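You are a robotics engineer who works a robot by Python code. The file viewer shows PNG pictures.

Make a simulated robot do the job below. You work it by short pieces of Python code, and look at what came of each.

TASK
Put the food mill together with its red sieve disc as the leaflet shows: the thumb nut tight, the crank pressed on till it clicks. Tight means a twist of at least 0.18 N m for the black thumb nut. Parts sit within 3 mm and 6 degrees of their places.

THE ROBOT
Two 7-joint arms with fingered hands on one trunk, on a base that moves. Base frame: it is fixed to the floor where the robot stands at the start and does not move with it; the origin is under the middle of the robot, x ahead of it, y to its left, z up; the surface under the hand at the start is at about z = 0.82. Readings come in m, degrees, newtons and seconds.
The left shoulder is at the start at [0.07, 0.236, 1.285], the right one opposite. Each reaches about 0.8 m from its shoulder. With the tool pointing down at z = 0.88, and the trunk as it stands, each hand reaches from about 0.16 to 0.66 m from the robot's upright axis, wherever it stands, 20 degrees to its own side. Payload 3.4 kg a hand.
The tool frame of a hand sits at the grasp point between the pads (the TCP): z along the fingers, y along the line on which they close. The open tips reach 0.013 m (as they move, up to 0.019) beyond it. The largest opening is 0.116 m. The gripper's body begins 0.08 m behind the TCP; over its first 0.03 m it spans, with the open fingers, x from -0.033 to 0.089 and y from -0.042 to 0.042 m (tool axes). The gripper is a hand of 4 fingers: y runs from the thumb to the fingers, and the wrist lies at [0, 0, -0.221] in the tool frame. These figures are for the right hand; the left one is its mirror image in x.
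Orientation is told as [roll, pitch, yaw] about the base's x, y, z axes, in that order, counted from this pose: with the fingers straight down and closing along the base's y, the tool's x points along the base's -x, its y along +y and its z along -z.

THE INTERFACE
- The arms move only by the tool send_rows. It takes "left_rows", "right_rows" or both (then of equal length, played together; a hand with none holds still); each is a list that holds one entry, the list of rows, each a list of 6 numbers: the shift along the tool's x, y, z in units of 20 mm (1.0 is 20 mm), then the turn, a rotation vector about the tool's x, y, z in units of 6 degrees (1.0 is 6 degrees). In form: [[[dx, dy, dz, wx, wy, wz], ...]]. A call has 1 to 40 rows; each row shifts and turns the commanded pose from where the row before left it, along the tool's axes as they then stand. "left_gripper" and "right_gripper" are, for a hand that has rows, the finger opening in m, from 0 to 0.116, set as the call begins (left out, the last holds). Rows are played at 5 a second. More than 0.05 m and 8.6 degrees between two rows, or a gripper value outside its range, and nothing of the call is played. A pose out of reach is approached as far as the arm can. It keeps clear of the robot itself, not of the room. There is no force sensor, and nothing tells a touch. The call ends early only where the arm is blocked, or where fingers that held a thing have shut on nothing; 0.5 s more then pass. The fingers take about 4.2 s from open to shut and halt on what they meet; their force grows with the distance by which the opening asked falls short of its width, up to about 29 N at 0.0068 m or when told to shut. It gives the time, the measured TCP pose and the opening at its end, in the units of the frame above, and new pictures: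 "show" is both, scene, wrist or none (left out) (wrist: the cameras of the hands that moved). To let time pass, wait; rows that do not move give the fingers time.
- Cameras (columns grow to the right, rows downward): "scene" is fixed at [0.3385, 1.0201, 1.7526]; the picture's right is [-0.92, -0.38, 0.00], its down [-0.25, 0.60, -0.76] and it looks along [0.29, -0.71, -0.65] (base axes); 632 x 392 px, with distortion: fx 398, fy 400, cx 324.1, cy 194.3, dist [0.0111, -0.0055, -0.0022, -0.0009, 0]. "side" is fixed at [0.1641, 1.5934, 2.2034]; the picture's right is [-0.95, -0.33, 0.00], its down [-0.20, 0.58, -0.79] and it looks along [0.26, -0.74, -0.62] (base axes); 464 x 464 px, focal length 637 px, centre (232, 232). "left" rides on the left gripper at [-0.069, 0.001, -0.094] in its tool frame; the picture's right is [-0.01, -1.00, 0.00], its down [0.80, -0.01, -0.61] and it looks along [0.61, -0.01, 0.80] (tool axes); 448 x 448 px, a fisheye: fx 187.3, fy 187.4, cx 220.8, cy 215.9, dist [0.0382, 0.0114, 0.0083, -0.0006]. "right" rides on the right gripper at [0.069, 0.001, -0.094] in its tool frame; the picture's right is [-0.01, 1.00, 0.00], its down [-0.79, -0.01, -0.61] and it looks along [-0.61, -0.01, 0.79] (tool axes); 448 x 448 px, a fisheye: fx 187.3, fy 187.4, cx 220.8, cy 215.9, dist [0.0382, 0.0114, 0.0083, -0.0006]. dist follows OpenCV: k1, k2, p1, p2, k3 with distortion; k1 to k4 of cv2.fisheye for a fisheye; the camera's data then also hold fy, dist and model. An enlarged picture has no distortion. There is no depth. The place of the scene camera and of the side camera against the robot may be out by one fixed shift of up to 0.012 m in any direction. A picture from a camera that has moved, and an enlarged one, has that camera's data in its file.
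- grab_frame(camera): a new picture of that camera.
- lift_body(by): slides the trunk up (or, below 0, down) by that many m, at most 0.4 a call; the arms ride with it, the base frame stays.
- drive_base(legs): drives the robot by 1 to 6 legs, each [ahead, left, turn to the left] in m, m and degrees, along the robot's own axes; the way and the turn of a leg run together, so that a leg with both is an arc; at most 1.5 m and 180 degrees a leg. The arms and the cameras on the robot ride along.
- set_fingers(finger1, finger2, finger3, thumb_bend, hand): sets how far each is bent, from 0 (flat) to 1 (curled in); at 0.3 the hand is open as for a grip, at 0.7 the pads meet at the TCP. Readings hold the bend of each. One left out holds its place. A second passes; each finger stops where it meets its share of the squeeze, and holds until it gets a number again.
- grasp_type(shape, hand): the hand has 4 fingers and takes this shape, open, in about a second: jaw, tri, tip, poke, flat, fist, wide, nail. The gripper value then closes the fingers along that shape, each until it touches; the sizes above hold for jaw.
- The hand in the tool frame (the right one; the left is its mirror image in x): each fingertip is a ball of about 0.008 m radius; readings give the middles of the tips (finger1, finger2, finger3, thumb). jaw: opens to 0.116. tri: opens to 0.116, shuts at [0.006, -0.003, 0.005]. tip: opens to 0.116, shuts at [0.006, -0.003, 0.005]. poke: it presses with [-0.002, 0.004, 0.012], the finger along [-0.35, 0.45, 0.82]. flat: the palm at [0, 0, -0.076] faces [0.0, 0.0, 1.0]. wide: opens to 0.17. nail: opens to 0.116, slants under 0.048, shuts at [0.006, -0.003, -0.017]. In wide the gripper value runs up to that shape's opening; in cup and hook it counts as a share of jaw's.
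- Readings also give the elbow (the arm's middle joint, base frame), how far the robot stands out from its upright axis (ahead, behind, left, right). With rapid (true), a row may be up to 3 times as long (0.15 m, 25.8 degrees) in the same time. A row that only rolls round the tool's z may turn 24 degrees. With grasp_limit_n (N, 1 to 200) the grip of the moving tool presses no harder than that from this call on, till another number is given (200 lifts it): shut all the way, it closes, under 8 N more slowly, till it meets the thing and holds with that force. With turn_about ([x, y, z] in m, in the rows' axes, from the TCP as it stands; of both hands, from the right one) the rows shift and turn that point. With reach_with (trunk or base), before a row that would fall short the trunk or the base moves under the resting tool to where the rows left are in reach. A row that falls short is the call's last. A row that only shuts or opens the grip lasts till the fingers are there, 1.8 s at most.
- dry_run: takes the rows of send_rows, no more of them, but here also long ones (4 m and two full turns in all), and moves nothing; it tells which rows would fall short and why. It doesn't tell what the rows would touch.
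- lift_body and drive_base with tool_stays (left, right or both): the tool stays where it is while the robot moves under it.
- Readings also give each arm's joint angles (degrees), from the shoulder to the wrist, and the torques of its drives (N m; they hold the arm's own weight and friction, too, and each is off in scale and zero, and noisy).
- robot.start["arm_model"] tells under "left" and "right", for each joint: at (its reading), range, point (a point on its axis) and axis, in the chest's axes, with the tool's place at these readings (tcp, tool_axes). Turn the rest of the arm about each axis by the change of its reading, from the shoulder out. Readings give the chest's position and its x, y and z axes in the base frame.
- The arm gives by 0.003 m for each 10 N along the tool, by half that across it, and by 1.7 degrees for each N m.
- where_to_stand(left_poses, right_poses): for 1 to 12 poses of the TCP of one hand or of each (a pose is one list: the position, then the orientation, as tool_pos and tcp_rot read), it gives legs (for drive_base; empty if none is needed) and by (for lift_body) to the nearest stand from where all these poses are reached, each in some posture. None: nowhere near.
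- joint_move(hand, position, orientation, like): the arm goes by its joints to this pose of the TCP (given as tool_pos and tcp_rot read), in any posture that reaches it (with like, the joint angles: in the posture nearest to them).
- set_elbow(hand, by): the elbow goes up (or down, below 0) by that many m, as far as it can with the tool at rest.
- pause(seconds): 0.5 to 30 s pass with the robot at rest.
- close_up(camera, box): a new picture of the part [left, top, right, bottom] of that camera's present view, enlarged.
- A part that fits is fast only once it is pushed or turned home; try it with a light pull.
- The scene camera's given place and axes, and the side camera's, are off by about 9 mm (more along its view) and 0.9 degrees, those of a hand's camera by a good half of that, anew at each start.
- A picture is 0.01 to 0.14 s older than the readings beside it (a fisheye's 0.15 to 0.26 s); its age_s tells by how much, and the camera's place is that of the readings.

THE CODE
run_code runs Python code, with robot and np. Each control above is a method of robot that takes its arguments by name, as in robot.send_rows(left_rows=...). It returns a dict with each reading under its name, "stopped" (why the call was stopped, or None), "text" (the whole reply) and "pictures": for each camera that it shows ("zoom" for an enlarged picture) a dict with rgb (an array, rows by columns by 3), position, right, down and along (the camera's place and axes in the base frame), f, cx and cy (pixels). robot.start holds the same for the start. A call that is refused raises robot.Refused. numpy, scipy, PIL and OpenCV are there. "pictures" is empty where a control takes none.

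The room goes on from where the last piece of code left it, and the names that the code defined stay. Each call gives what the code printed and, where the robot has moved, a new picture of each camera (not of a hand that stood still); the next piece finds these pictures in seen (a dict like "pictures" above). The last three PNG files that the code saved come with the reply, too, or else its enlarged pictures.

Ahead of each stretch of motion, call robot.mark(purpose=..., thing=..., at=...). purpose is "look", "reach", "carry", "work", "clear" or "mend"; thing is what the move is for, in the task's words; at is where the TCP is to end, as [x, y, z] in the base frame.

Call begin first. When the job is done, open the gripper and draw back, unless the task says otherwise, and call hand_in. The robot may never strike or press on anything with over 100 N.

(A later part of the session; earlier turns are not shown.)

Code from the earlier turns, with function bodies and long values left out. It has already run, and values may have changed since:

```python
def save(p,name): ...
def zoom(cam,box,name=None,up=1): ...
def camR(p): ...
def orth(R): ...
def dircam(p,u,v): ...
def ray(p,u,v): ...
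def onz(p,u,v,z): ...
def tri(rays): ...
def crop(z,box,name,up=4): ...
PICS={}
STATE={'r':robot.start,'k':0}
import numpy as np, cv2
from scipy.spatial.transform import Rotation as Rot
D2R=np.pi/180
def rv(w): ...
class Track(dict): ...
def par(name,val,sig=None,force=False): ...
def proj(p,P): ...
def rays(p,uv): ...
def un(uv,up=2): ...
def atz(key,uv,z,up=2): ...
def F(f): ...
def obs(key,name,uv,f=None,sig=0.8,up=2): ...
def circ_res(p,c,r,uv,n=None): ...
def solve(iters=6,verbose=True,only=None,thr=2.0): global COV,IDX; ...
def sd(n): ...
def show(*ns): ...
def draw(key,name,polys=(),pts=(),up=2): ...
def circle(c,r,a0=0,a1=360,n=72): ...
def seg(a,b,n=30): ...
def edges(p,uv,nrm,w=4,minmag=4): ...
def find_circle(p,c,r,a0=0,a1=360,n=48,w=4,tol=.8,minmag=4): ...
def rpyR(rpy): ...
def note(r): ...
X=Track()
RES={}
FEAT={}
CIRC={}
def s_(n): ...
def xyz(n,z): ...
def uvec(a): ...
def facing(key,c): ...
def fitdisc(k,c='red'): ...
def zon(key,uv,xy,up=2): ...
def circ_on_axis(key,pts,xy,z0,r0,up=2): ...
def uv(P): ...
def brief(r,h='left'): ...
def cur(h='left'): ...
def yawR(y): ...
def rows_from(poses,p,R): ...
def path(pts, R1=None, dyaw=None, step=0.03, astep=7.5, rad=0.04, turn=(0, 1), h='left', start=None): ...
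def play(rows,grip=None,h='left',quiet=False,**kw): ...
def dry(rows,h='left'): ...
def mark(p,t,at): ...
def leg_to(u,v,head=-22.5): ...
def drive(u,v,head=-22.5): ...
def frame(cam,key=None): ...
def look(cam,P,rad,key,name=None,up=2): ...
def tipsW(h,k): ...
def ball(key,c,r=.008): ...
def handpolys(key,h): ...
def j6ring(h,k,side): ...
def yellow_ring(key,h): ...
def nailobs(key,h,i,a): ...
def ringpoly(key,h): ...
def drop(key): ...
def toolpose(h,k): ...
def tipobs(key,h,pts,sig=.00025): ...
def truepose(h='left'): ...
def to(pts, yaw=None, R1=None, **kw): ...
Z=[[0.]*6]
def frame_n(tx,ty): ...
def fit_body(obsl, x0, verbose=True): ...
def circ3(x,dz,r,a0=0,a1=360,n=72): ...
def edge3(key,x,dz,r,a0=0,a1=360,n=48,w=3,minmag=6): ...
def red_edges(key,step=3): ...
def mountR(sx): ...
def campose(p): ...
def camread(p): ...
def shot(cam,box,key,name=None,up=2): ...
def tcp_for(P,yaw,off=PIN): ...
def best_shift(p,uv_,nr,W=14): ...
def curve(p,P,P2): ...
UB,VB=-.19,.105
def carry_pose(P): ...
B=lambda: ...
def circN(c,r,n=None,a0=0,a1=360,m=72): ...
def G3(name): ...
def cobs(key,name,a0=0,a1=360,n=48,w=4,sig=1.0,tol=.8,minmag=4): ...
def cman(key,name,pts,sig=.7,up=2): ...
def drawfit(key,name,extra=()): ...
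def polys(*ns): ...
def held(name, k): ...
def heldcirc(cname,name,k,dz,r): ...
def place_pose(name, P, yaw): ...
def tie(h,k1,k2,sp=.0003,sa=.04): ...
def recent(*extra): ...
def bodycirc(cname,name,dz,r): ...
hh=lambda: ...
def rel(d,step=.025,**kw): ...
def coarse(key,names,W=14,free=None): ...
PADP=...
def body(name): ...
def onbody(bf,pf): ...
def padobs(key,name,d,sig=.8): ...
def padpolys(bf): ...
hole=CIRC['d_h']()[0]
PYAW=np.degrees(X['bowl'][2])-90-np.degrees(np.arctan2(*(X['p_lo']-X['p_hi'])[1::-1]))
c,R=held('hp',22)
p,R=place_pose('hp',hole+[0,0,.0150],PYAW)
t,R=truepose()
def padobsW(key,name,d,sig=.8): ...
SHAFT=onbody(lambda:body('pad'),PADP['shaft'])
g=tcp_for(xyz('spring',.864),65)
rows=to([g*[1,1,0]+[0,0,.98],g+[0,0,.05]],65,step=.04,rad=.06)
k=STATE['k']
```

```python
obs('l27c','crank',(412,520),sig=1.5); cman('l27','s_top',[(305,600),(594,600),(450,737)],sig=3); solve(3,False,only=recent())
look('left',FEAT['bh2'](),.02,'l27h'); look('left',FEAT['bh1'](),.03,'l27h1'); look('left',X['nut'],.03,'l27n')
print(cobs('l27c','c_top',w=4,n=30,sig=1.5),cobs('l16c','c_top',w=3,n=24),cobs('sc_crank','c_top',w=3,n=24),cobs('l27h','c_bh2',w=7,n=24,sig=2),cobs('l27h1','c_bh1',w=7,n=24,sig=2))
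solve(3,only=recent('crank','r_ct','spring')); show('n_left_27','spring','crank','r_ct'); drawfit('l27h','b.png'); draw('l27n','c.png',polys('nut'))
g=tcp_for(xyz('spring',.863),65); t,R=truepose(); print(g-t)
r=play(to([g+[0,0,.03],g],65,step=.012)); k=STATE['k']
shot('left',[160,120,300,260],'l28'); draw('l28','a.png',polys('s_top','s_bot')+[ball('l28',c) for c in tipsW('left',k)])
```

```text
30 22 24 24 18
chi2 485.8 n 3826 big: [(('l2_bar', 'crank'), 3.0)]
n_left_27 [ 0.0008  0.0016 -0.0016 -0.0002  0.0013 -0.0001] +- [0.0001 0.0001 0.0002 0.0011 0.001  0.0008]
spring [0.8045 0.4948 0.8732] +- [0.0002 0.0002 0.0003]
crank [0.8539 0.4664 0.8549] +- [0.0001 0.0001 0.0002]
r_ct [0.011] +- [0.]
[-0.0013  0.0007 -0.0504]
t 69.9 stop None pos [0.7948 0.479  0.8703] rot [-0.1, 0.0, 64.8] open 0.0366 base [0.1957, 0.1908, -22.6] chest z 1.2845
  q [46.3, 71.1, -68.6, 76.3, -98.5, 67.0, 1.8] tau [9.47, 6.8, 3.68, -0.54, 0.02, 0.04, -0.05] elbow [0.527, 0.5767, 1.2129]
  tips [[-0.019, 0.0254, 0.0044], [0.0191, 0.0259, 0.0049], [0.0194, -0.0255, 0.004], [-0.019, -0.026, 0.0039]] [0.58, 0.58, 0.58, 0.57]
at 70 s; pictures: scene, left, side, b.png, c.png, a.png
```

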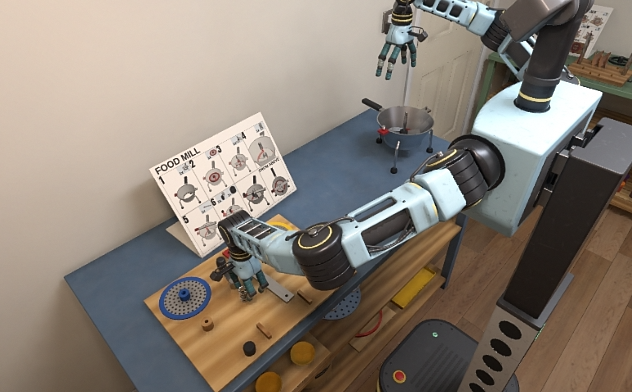

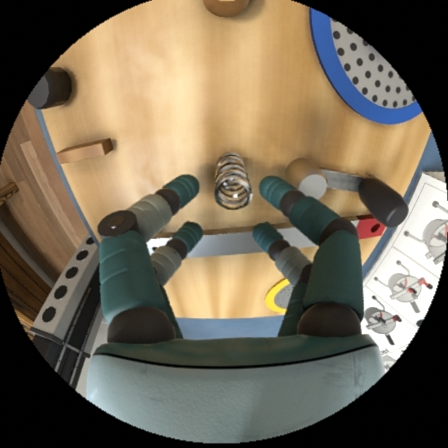

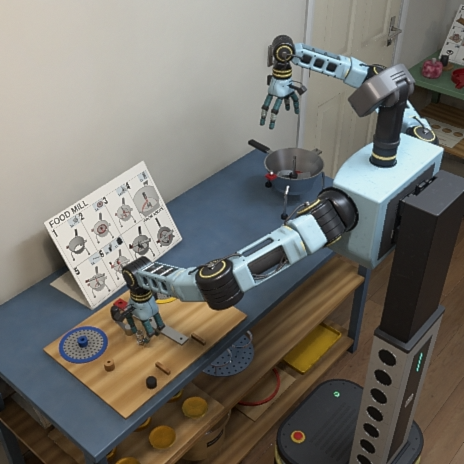

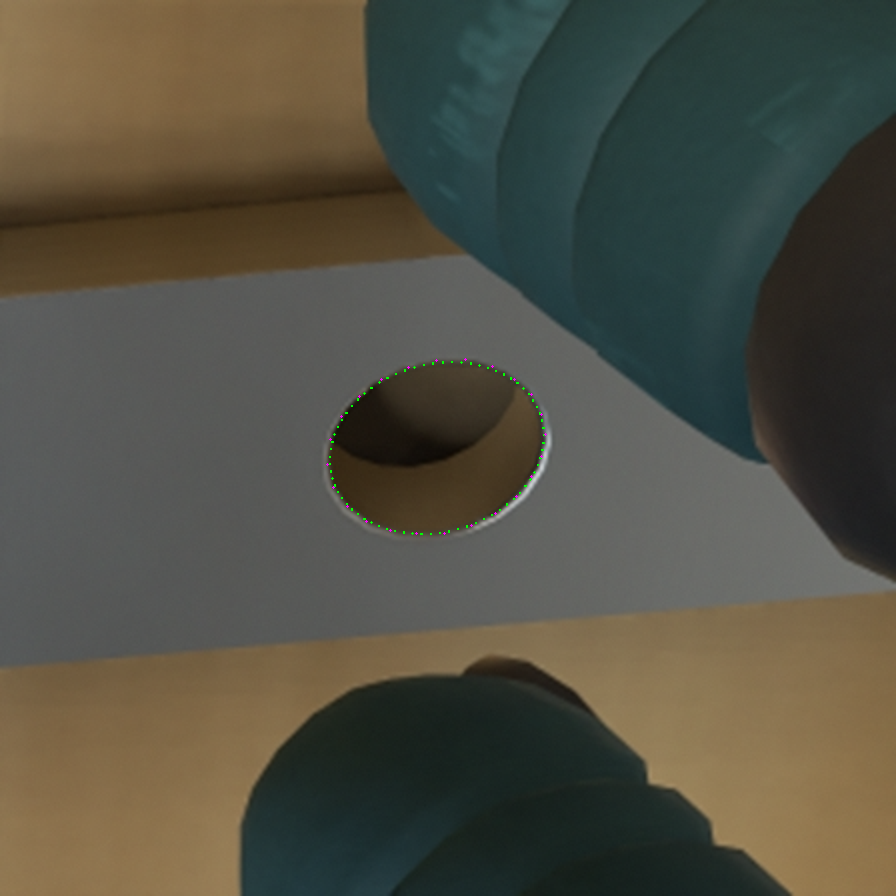

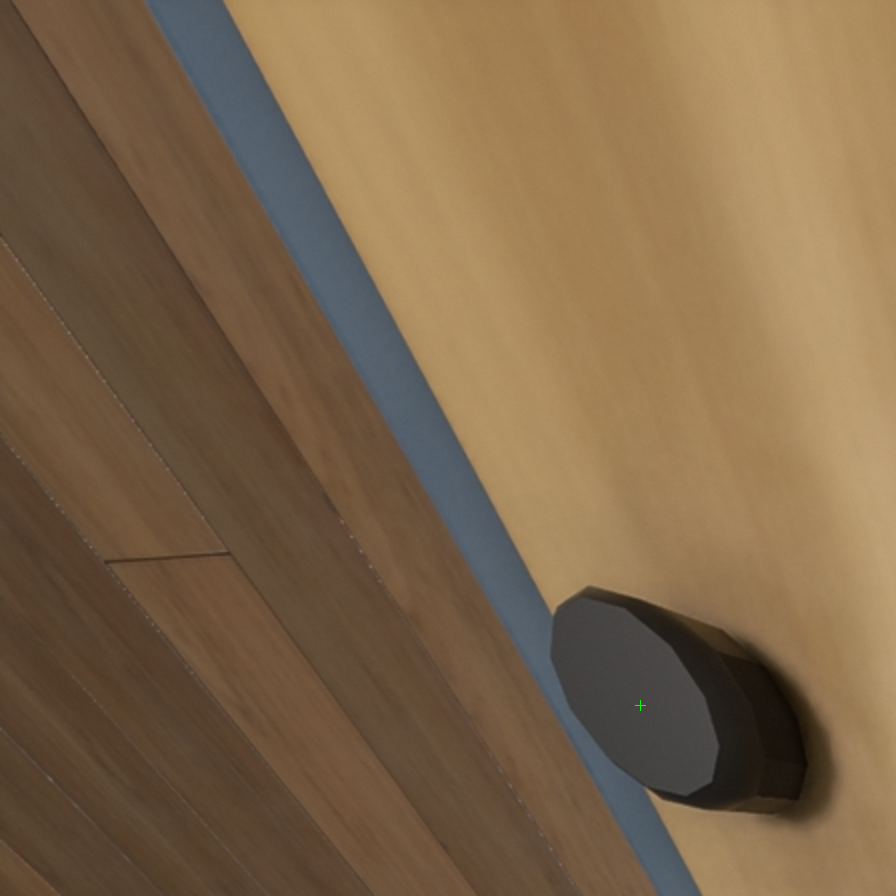

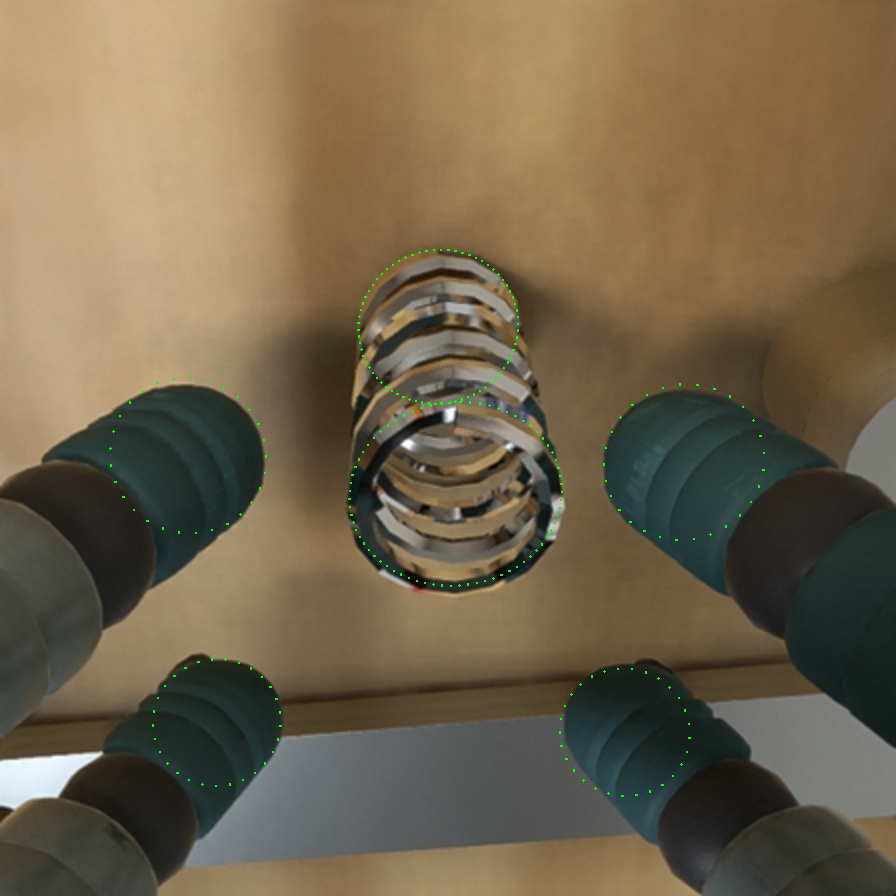

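```python
r=play([[.0005/.02,-.0015/.02,0,0,0,0]]+Z*9,0,grasp_limit_n=6)
shot('left',[160,120,300,260],'l29','a.png'); T=np.array(r['left_fingertips']); print(T[0,1]-T[3,1])
```

```text
t 72.4 stop None pos [0.7948 0.4764 0.8687] rot [-0.1, 0.0, 64.8] open 0.0104 base [0.1957, 0.1908, -22.6] chest z 1.2845
  q [46.5, 70.7, -68.5, 76.0, -98.7, 67.2, 1.8] tau [8.91, 7.32, 3.76, -0.06, 0.02, -0.02, -0.02] elbow [0.5292, 0.5777, 1.2143]
  tips [[-0.0195, 0.0164, 0.0045], [0.0191, 0.0046, 0.0037], [0.0194, -0.0073, 0.0037], [-0.0199, -0.0157, 0.0036]] [0.64, 0.72, 0.7, 0.64]
0.032100000000000004
at 72 s; pictures: scene, left, side, a.png
```

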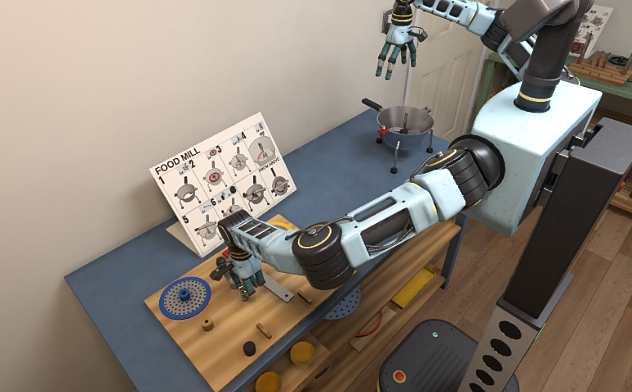

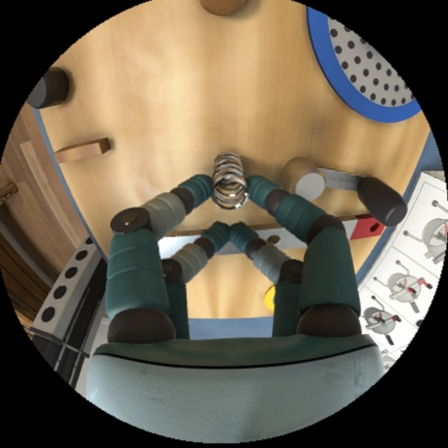

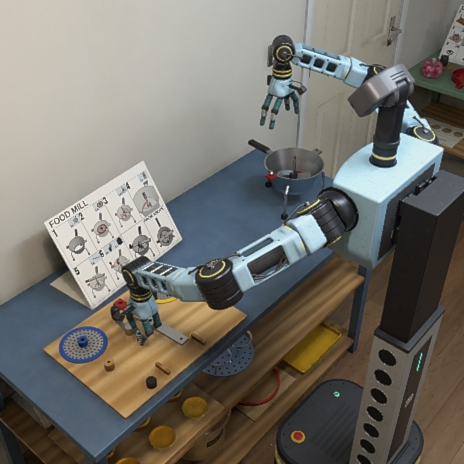

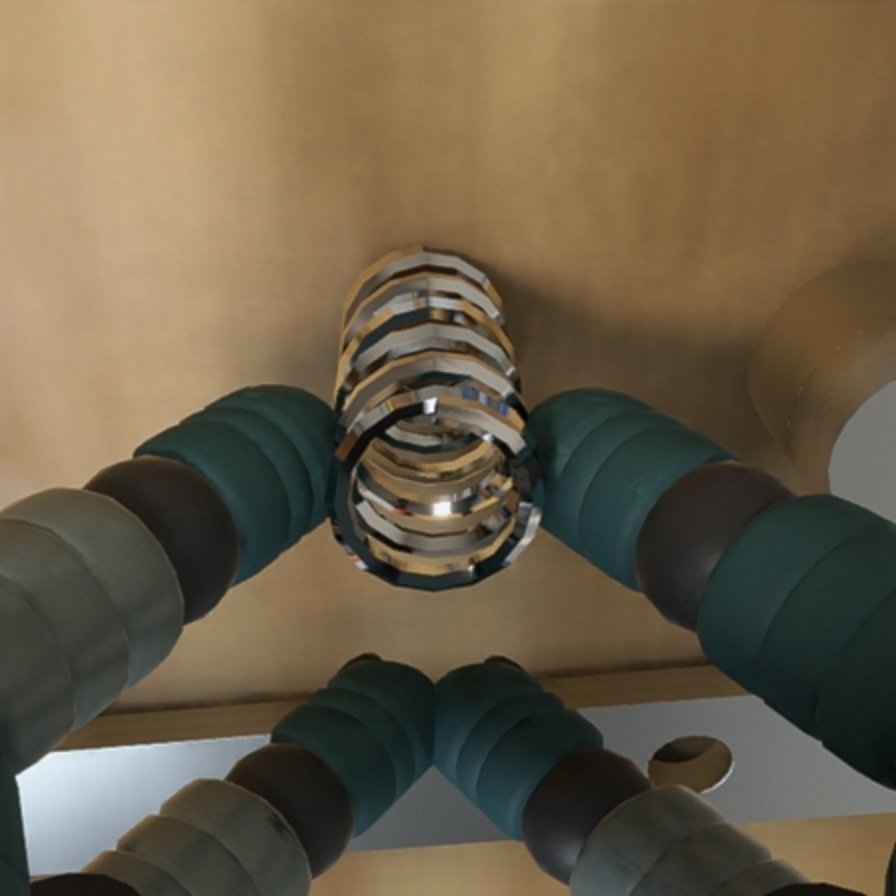

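```python
mark('carry','spring',tcp_for(xyz('bowl',.966),65))
goal=tcp_for(xyz('bowl',1.064),65); t,R=truepose(); c=carry_pose(goal)
rows=[[0,0,-x/.02,0,0,0] for x in(.003,.006,.008,.008,.01)]; t1=t-R[:,2]*.035
rows+=path([t1+[0,0,.06],c],yawR(65),rad=.06,step=.035,start=(t1,R))
r=play(rows); T=np.array(r['left_fingertips']); print(T[0,1]-T[3,1])
if T[0,1]-T[3,1]>.028:
    r=drive(UB+.008,VB); k=STATE['k']; print(k)
    shot('left',[160,120,300,260],'l31'); look('scene',xyz('bowl',1.03),.05,'sc31'); shot('right',[300,100,405,205],'r31'); shot('left',[118,25,335,240],'l31r'); look('left',FEAT['stud']()-[0,0,.01],.022,'l31s'); look('right',xyz('bowl',1.02),.05,'r31z')
    par('hs',[-.019,0,.039,0,0],[.003]*3+[.1]*2)
    def sprpolys(k,name='hs'):
        c,R=held(name,k); return [circN(c+R[:,2]*z,.0105,R[:,2],m=30) for z in(0,.0445)]
    for kk,f in(('sc31','a.png'),('r31z','b.png'),('l31','c.png')): draw(kk,f,sprpolys(k)+padpolys(lambda:body('pad')))
```

```text
t 78.0 stop None pos [0.7464 0.0412 1.0692] rot [0.0, -0.2, 65.3] open 0.0104 base [0.1957, 0.1908, -22.6] chest z 1.2838
  q [79.3, 14.1, -70.0, 65.2, -107.2, 101.0, 45.6] tau [15.55, -0.27, 3.6, 1.47, 0.05, 0.05, 0.01] elbow [0.6146, 0.3165, 1.2425]
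  tips [[-0.0195, 0.0164, 0.0045], [0.0191, 0.0046, 0.0037], [0.0189, -0.0072, 0.0044], [-0.0199, -0.0157, 0.0036]] [0.65, 0.72, 0.7, 0.64]
0.032100000000000004
leg [-0.0021 -0.4332  0.    ] uv [-0.1903  0.1014]
t 81.3 stop None pos [ 0.5724 -0.3661  1.07  ] rot [-0.1, -0.2, 65.0] open 0.0104 base [0.0208, -0.2146, -23.0] chest z 1.2844
  q [79.3, 14.0, -70.0, 65.1, -107.2, 101.0, 45.6] tau [16.08, -1.02, 3.64, 0.95, 0.02, 0.03, -0.01] elbow [0.4419, -0.0936, 1.2435]
  tips [[-0.0195, 0.0164, 0.0045], [0.0191, 0.0046, 0.0037], [0.0189, -0.0072, 0.0044], [-0.0199, -0.0157, 0.0036]] [0.65, 0.72, 0.7, 0.64]
31
at 81 s; pictures: scene, right, left, side, a.png, b.png, c.png
```

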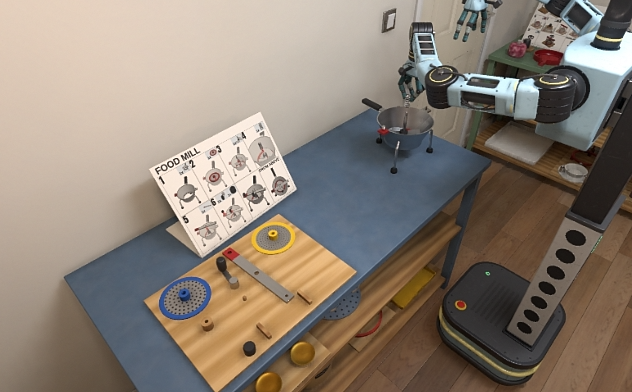

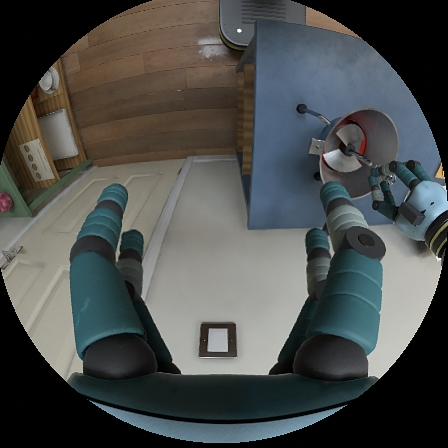

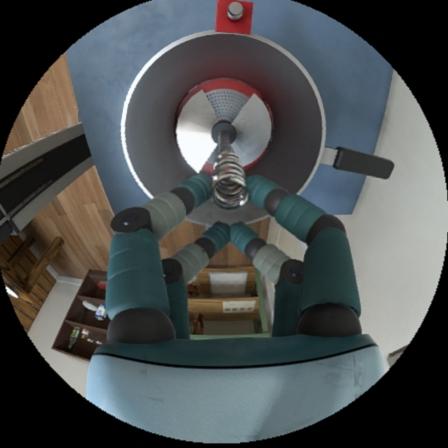

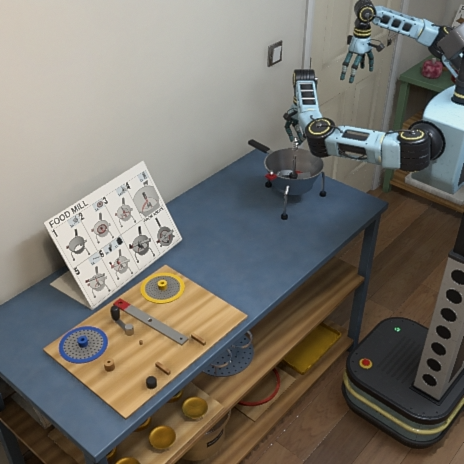

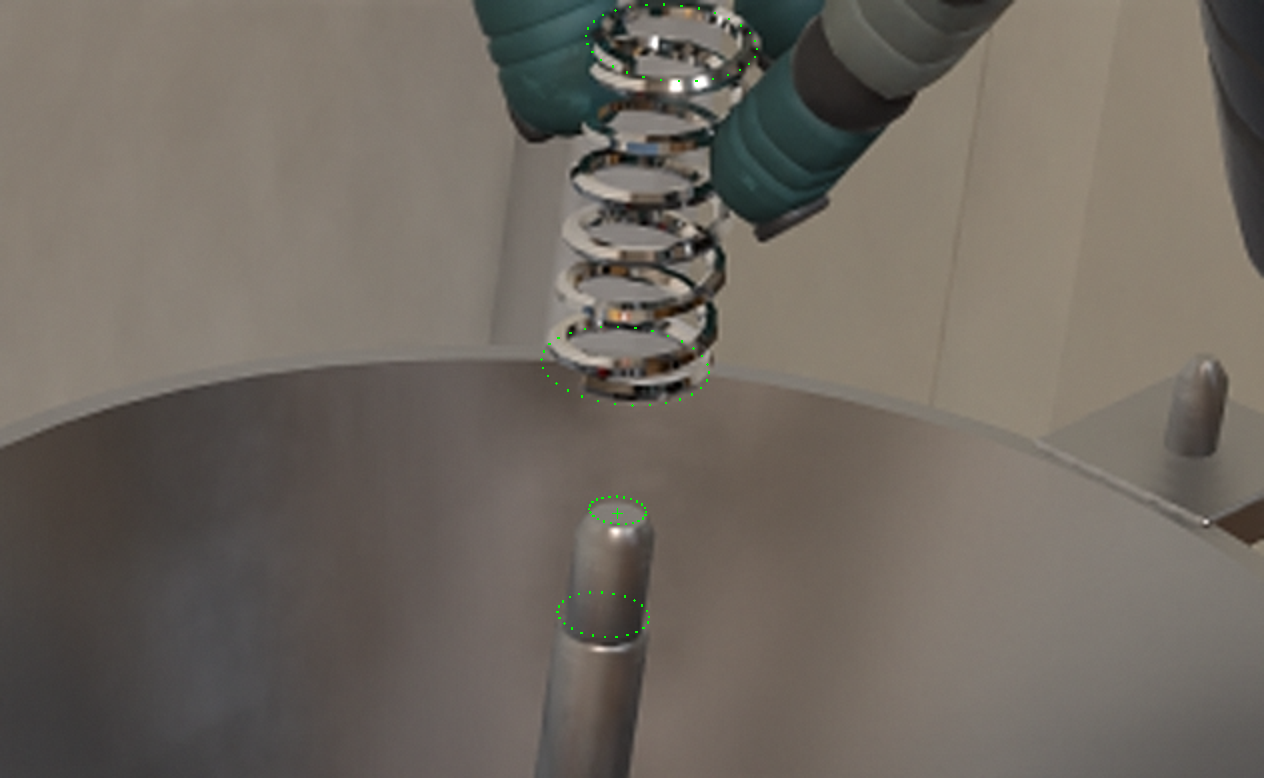

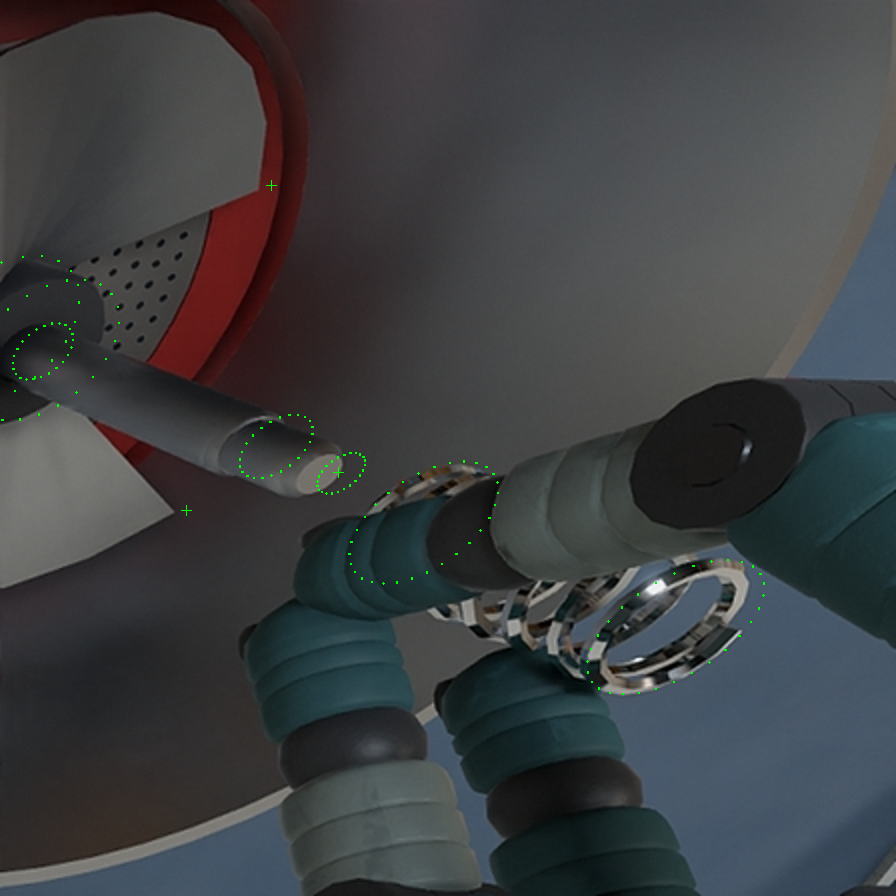

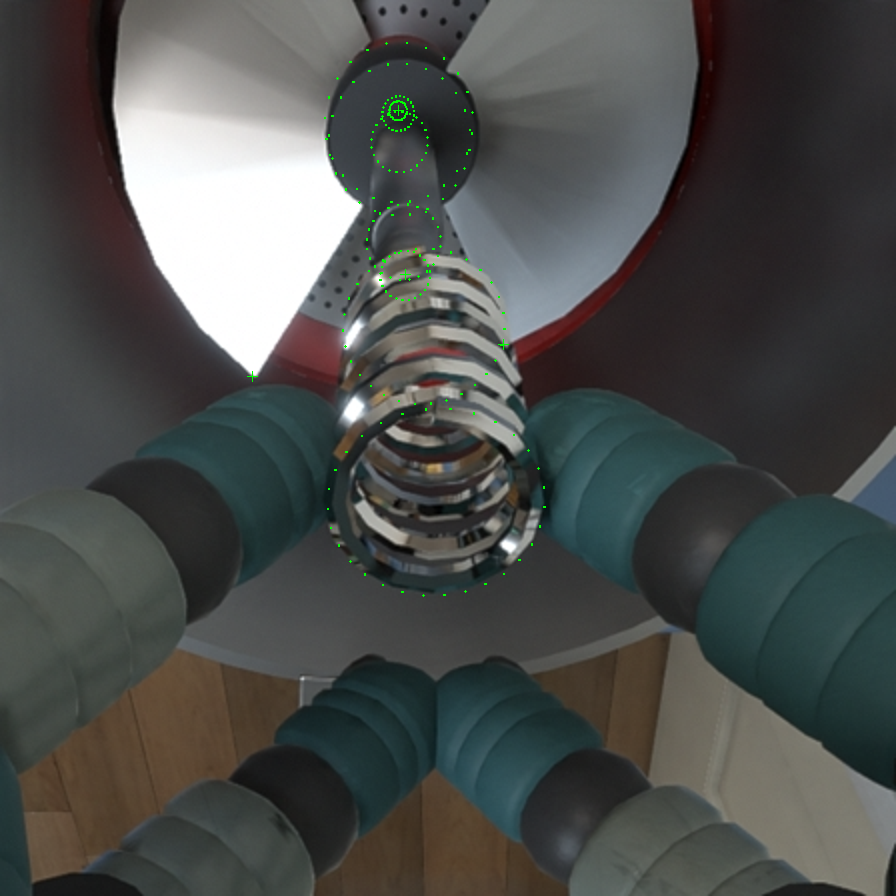

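```python
padobsW('l31','pad',dict(t2=(253,378))); padobsW('r31z','pad',dict(t3=(258,190),t4=(175,514),shaft=(318,474))); solve(3,False,only=recent())
print([cobs(k,n,w=1.8) for k in('l31r','r31') for n in('rimo','rimi')]); solve(3,False,only=recent()); print(cobs('l31s','c_stud',w=4,n=24,sig=1.5),PICS['l31s']['f'])
heldcirc('hs_t','hs',31,.0445,.0105); heldcirc('hs_b','hs',31,0,.0105)
cman('l31','hs_t',[(330,500),(542,495),(440,591)],2); cman('l31','hs_b',[(415,248),(343,320),(502,315)],2); cman('sc31','hs_t',[(590,42),(762,50)],2); cman('sc31','hs_b',[(545,352),(712,365),(635,401)],2); cman('r31z','hs_t',[(750,582),(625,695),(720,558)],2)
solve(3,only=recent('hs')); c,R=held('hs',31); print(X['hs'],c,R[:,2],c-SHAFT())
base_=body('pad')[0]; p,R=place_pose('hs',base_+[0,0,.0003],65); p1,_=place_pose('hs',SHAFT()+[0,0,.008],65)
r=play(to([p1,p],R1=R,step=.01,rad=.004,turn=(0,.12))); k=STATE['k']; print(k)
shot('left',[140,90,320,270],'l32','a.png'); look('scene',xyz('bowl',.97),.07,'sc32'); draw('sc32','b.png',sprpolys(32)+padpolys(lambda:body('pad')))
```

```text
[37, 34, 34, 35]
18 748.2
chi2 531.7 n 4030 big: [(('l2_bar', 'crank'), 3.0)]
[-0.0194  0.0002  0.0382  0.0031  0.0088] [ 0.5802 -0.3486  1.0317] [-0.0005  0.0053  1.    ] [ 0.0015 -0.0011  0.0206]
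t 84.1 stop None pos [ 0.5725 -0.364   0.9694] rot [0.0, -0.2, 65.0] open 0.0104 base [0.0208, -0.2146, -23.0] chest z 1.2833
  q [70.8, 13.7, -74.7, 62.3, -111.5, 90.4, 44.1] tau [15.15, -1.4, 3.32, 1.23, 0.01, -0.05, -0.05] elbow [0.4325, -0.0885, 1.2011]
  tips [[-0.0195, 0.0164, 0.0045], [0.0191, 0.0046, 0.0037], [0.0189, -0.0072, 0.0044], [-0.0199, -0.0157, 0.0036]] [0.65, 0.72, 0.7, 0.64]
32
at 84 s; pictures: scene, left, side, a.png, b.png
```

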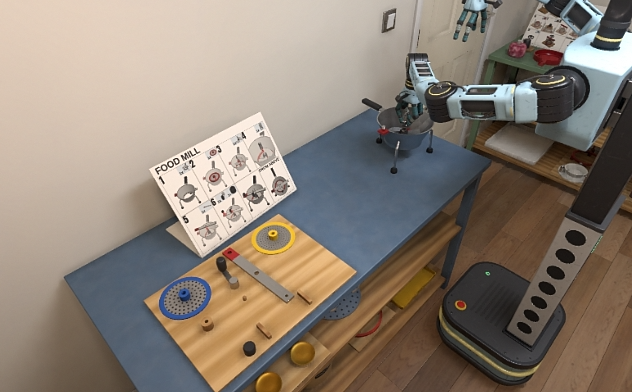

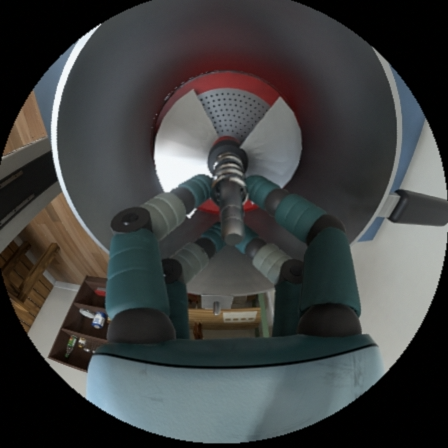

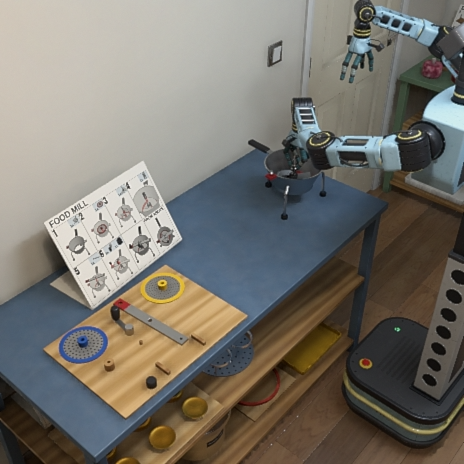

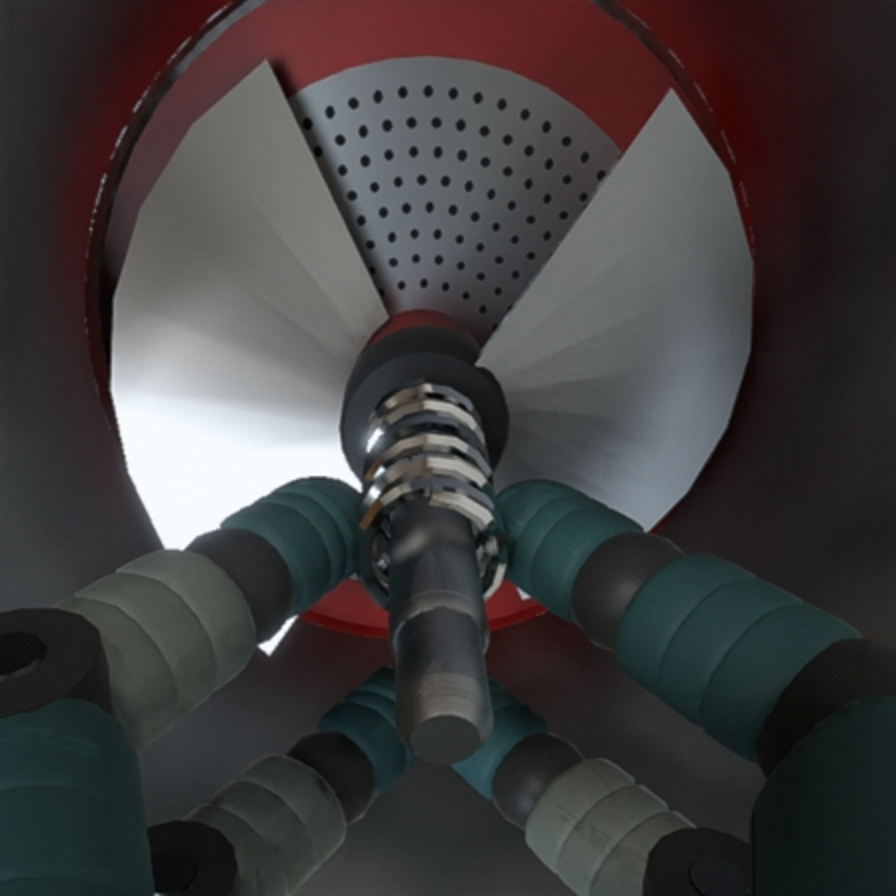

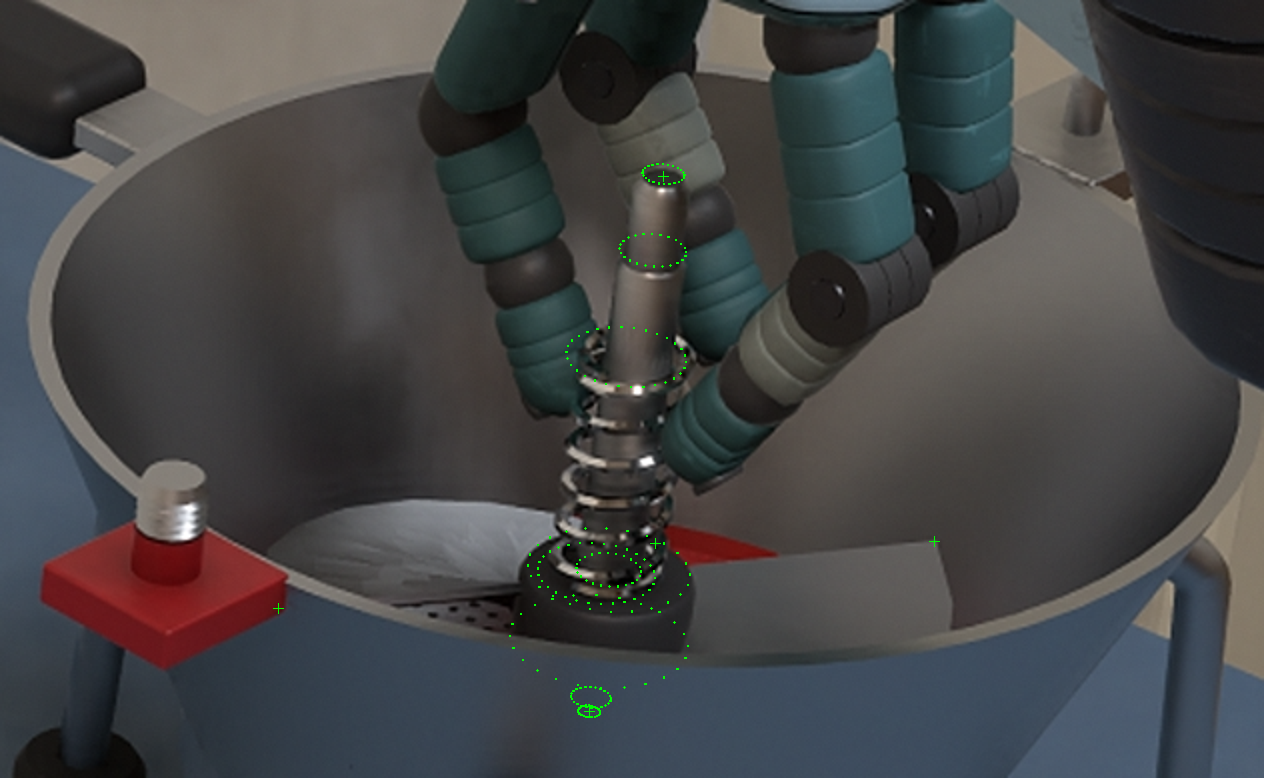

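```python
t,R=truepose(); mark('clear','spring',t+[0,0,.08])
r=play(Z,.04,quiet=True); r=play(rel([0,0,.08],step=.022))
look('scene',xyz('bowl',.97),.07,'sc34'); draw('sc34','c.png',padpolys(lambda:body('pad')))
BY=np.degrees(X['bar'][2]); g=xyz('bar',.842); mark('reach','bar',g)
r=note(robot.grasp_type(shape='jaw',hand='left'))
r=drive(.24,.105)
rows=to([g*[1,1,0]+[0,0,.96],g+[0,0,.05]],BY,step=.04,rad=.06); dry(rows)
r=play(rows,.042); k=STATE['k']; print(k)
look('left',FEAT['bh2'](),.025,'l37a'); look('left',FEAT['bh3'](),.03,'l37b'); look('left',X['crank'],.03,'l37c'); shot('left',[150,8,310,260],'l37'); print(PICS['l37']['f'])
draw('l37a','a.png',polys('c_bh2')); draw('l37','b.png',polys('c_bh1','c_bh2','c_bh3','c_top'))
```

```text
t 86.8 stop None pos [ 0.5717 -0.3646  1.0493] rot [0.4, -0.5, 65.1] open 0.04 base [0.0208, -0.2146, -23.0] chest z 1.2833
  q [77.9, 14.2, -71.6, 65.0, -107.5, 99.0, 45.6] tau [16.21, -1.18, 3.63, 0.87, 0.09, 0.09, -0.07] elbow [0.4434, -0.0913, 1.2359]
  tips [[-0.019, 0.0283, 0.005], [0.0184, 0.0284, 0.0043], [0.0195, -0.0278, 0.0043], [-0.0188, -0.0283, 0.0048]] [0.56, 0.56, 0.56, 0.56]
leg [-0.      0.4303  0.    ] uv [0.2521 0.1073]
t 90.9 stop None pos [0.7426 0.0363 1.049 ] rot [0.4, -0.5, 65.0] open 0.1158 base [0.1957, 0.1918, -22.9] chest z 1.2833
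  q [78.0, 14.1, -71.6, 64.9, -107.5, 99.0, 45.6] tau [15.68, -0.45, 3.55, 1.19, 0.03, 0.01, -0.01] elbow [0.6109, 0.3103, 1.2371]
  tips [[-0.0188, 0.0665, 0.0047], [0.0191, 0.0665, 0.0049], [0.0191, -0.0652, 0.0051], [-0.0193, -0.0663, 0.0056]] [0.3, 0.3, 0.3, 0.28]
14 rows: every row is in reach
left fingertips at the last pose, as now bent (base frame): [[0.853, 0.465, 0.888], [0.817, 0.477, 0.888], [0.776, 0.353, 0.888], [0.812, 0.34, 0.888]]
t 95.0 stop None pos [0.8153 0.4089 0.8919] rot [0.2, -0.1, -18.2] open 0.042 base [0.1957, 0.1918, -22.9] chest z 1.2839
  q [56.7, 64.2, -74.0, 75.3, -100.3, 72.4, -74.5] tau [11.16, 4.56, 3.89, 0.17, 0.0, 0.02, 0.02] elbow [0.5571, 0.5451, 1.2125]
  tips [[-0.0186, 0.028, 0.0042], [0.0191, 0.0287, 0.0043], [0.0188, -0.0293, 0.0052], [-0.0187, -0.029, 0.0048]] [0.56, 0.56, 0.56, 0.55]
37
209.0
at 95 s; pictures: scene, right, left, side, c.png, a.png, b.png
```

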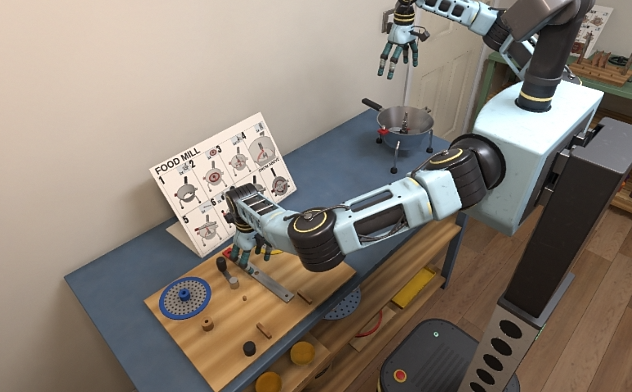

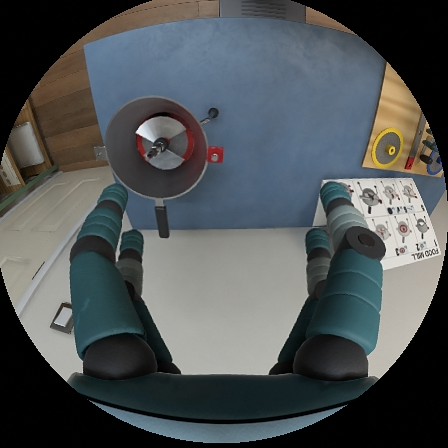

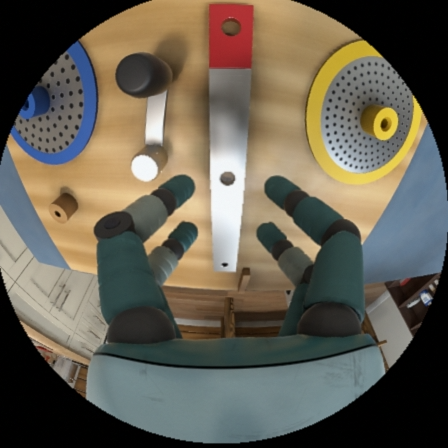

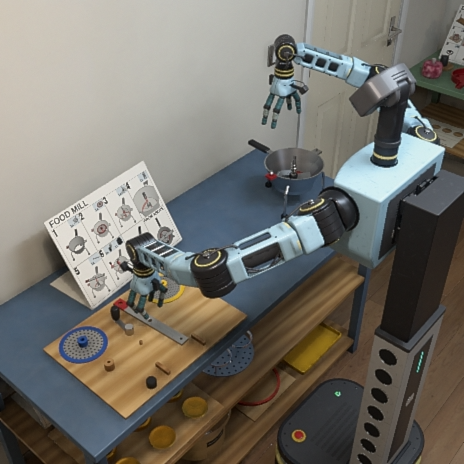

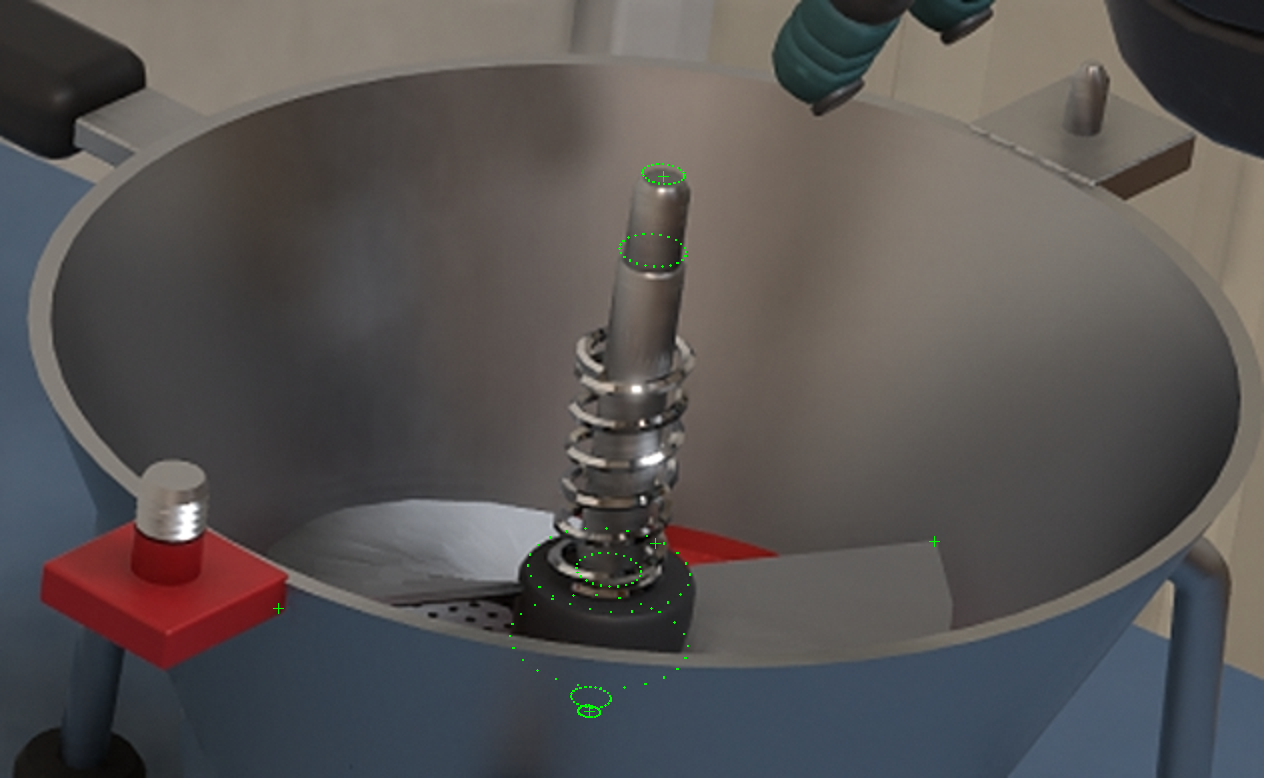

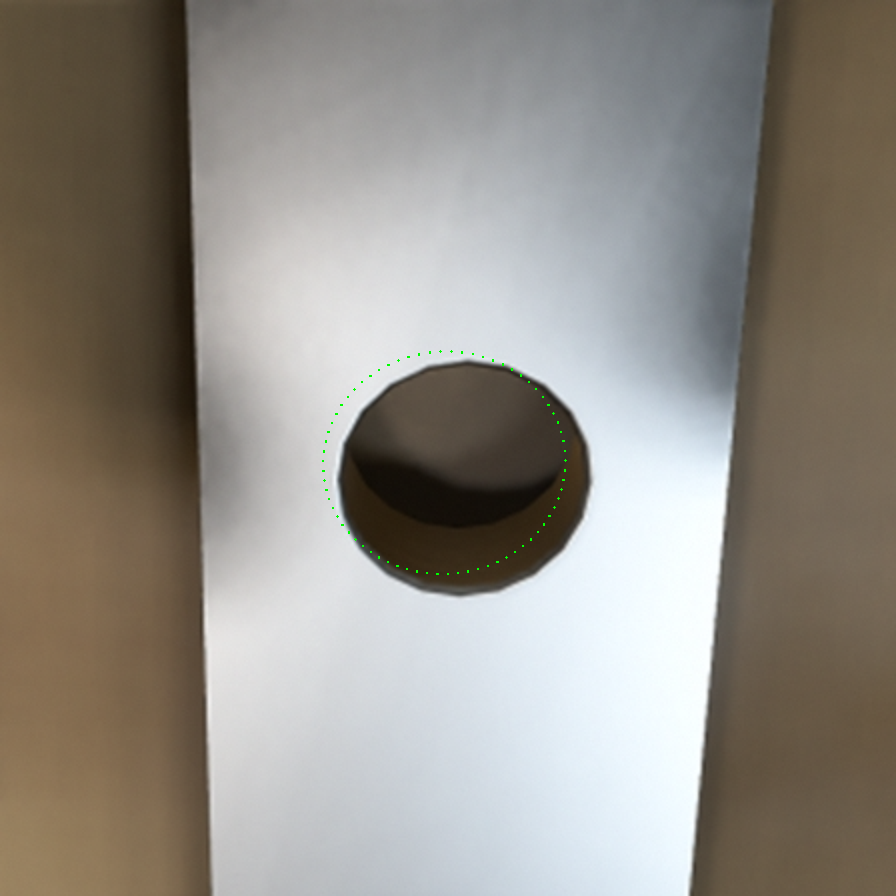

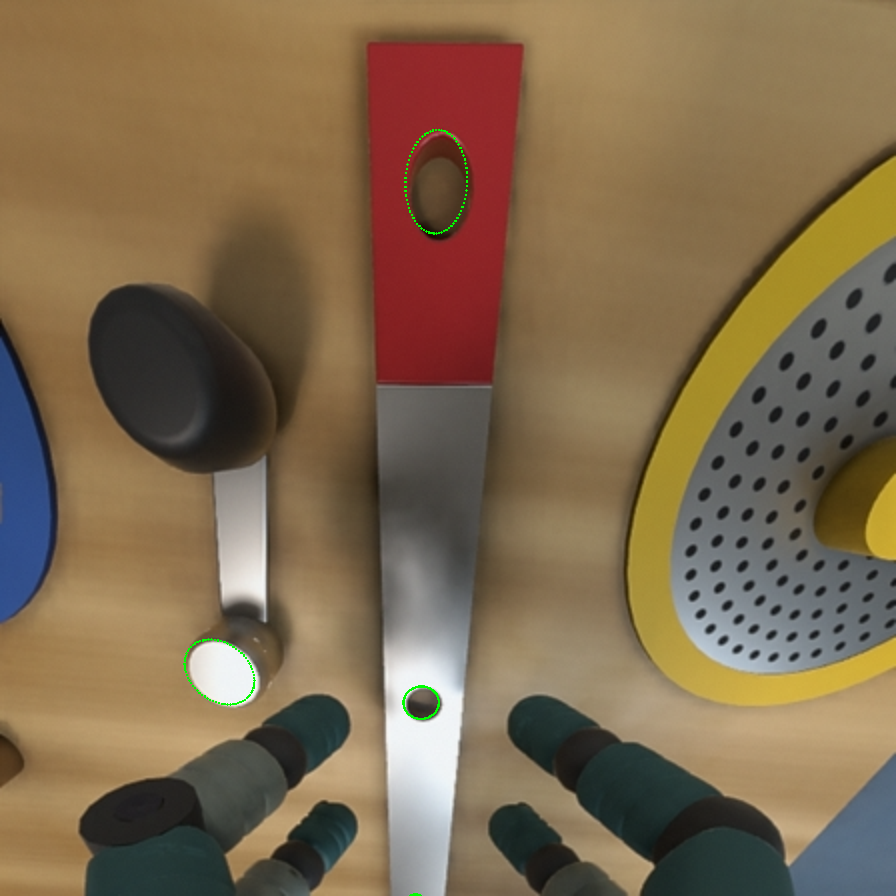

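```python
par('bdim',[.0148,.135,.096],.003)
BARP={'cr1':lambda:np.array([X['bdim'][1],X['bdim'][0],0]),'cr2':lambda:np.array([X['bdim'][1],-X['bdim'][0],0]),'rb1':lambda:np.array([X['bdim'][2],X['bdim'][0],0]),'rb2':lambda:np.array([X['bdim'][2],-X['bdim'][0],0]),
'ce1':lambda:np.array([-X['bdim'][1],X['bdim'][0],0]),'ce2':lambda:np.array([-X['bdim'][1],-X['bdim'][0],0]),'h1':lambda:np.array([s_('L'),0,0]),'h2':lambda:np.zeros(3),'h3':lambda:np.array([-s_('L'),0,0])}
bar0=lambda:(xyz('bar',s_('z_bar')),rv([0,0,X['bar'][2]]))
for n,a in dict(cr1=(368,43),cr2=(523,44),rb1=(377,384),rb2=(492,385)).items(): obs('l37',n,a,onbody(bar0,BARP[n]))
for n,a in dict(cr1=(412,586),cr2=(248,670),rb1=(336,463),rb2=(165,561)).items(): obs('l2_bar1',n,a,onbody(bar0,BARP[n]))
obs('l37a','bh2',(465,479),sig=1.5); solve(3,False,only=recent('bdim'))
par('yellow',atz('sc_d4',(176,83),s_('z_hub'))[:2],.02)
print(cobs('l37b','c_bh3',w=4,n=20,sig=1.5),cobs('l37c','c_top',w=4,n=24,sig=1.5),cobs('l37','c_bh1',w=2,n=20),cobs('l37','yellow_i',w=4),cobs('sc_d4','yellow_i',w=3))
solve(3); show('cam_left','bdim','bar','z_bar','z_disc','n_left_37'); t,R=truepose(); print(t,Rot.from_matrix(R@np.diag([-1,1,-1])).as_euler('xyz',degrees=True))
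print('bar bottom',zon('sc_bar',(958,710),X['bc3']),zon('sd_disc',(371,648),X['bc3']),circ_on_axis('l27h',[(335,445),(400,465),(470,448),(513,400)],X['bar'],.829,.007),circ_on_axis('l37a',[(352,460),(400,513),(455,526),(530,504),(563,470)],X['bar'],.829,.007))
```

```text
17 24 20 24 29
chi2 512.1 n 4174 big: [(('l2_bar', 'crank'), 3.4)]
cam_left [-0.0041 -0.003  -0.0016 -0.0035 -0.0045 -0.0008] +- [0.0001 0.0002 0.0004 0.0007 0.0008 0.0008]
bdim [0.0147 0.1368 0.0902] +- [0.0001 0.0002 0.0002]
bar [ 0.8154  0.409  -0.3178] +- [0.0005 0.0006 0.001 ]
z_bar [0.8367] +- [0.0005]
z_disc [0.8322] +- [0.0005]
n_left_37 [ 0.0005  0.0004  0.0001 -0.0014 -0.0003 -0.0003] +- [0.0007 0.0007 0.0003 0.0012 0.001  0.001 ]
[0.8163 0.4097 0.892 ] [  0.1276  -0.1389 -18.222 ]
bar bottom (np.float64(0.8289636457828342), np.float64(5.393776094124039e-05)) (np.float64(0.8293414931446588), np.float64(0.00035519491714206024)) (array([0.8289, 0.007 ]), array([ 0.5, -0.3,  0.5, -0.6])) (array([0.8291, 0.0069]), array([-0.4,  0.3, -0.4,  0. ,  0.5]))
at 95 s; pictures: none, as the robot has not moved
```

```python
del RES[('l2_bar','crank')]
BY=np.degrees(X['bar'][2]); g=xyz('bar',.8412)
r=play(to([g+[0,0,.025],g],BY,step=.011)); k=STATE['k']
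shot('left',[165,150,295,300],'l38'); print(coarse('l38',['c_bh2','c_bh3']),cobs('l38','c_bh2',w=2,n=20),cobs('l38','c_bh3',w=2,n=16)); look('left',X['crank'],.03,'l38c'); print(coarse('l38c',['c_top'],20),cobs('l38c','c_top',w=4,n=24,sig=1.5)); solve(3,False,only=recent()); t,R=truepose(); print(t,R.T@(FEAT['bh2']()-t))
look('scene',xyz('bar',.845),.045,'sc38'); draw('sc38','a.png',handpolys('sc38','left'))
r=play(Z,0,grasp_limit_n=22); k=STATE['k']
shot('left',[165,150,295,300],'l39','b.png'); look('scene',xyz('bar',.845),.045,'sc39','c.png');
```

```text
t 96.7 stop None pos [0.8145 0.4069 0.8433] rot [0.1, 0.0, -18.2] open 0.0419 base [0.1957, 0.1918, -22.9] chest z 1.2836
  q [52.8, 59.1, -75.3, 67.8, -101.0, 66.6, -76.6] tau [8.81, 3.81, 2.39, -0.38, 0.23, 0.07, -0.06] elbow [0.5617, 0.5273, 1.1902]
  tips [[-0.0186, 0.028, 0.0042], [0.0191, 0.0287, 0.0043], [0.0188, -0.0293, 0.0052], [-0.0187, -0.029, 0.0048]] [0.56, 0.56, 0.56, 0.55]
[-2.  0.] 20 16
[-4.  1.] 18
[0.8144 0.407  0.8425] [-0.0003  0.0022  0.0058]
t 98.5 stop None pos [0.8149 0.4081 0.8457] rot [0.3, -0.1, -18.1] open 0.0224 base [0.1958, 0.1918, -22.9] chest z 1.2848
  q [53.1, 59.3, -75.2, 68.0, -101.1, 67.0, -76.5] tau [5.5, 2.76, 1.25, 0.4, 0.5, -0.18, 0.04] elbow [0.5594, 0.531, 1.191]
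  tips [[-0.0192, 0.0157, 0.0021], [0.0186, 0.0146, 0.0013], [0.0195, -0.0117, 0.0016], [-0.0193, -0.0116, 0.0021]] [0.66, 0.66, 0.68, 0.64]
at 99 s; pictures: scene, left, side, a.png, b.png, c.png
```

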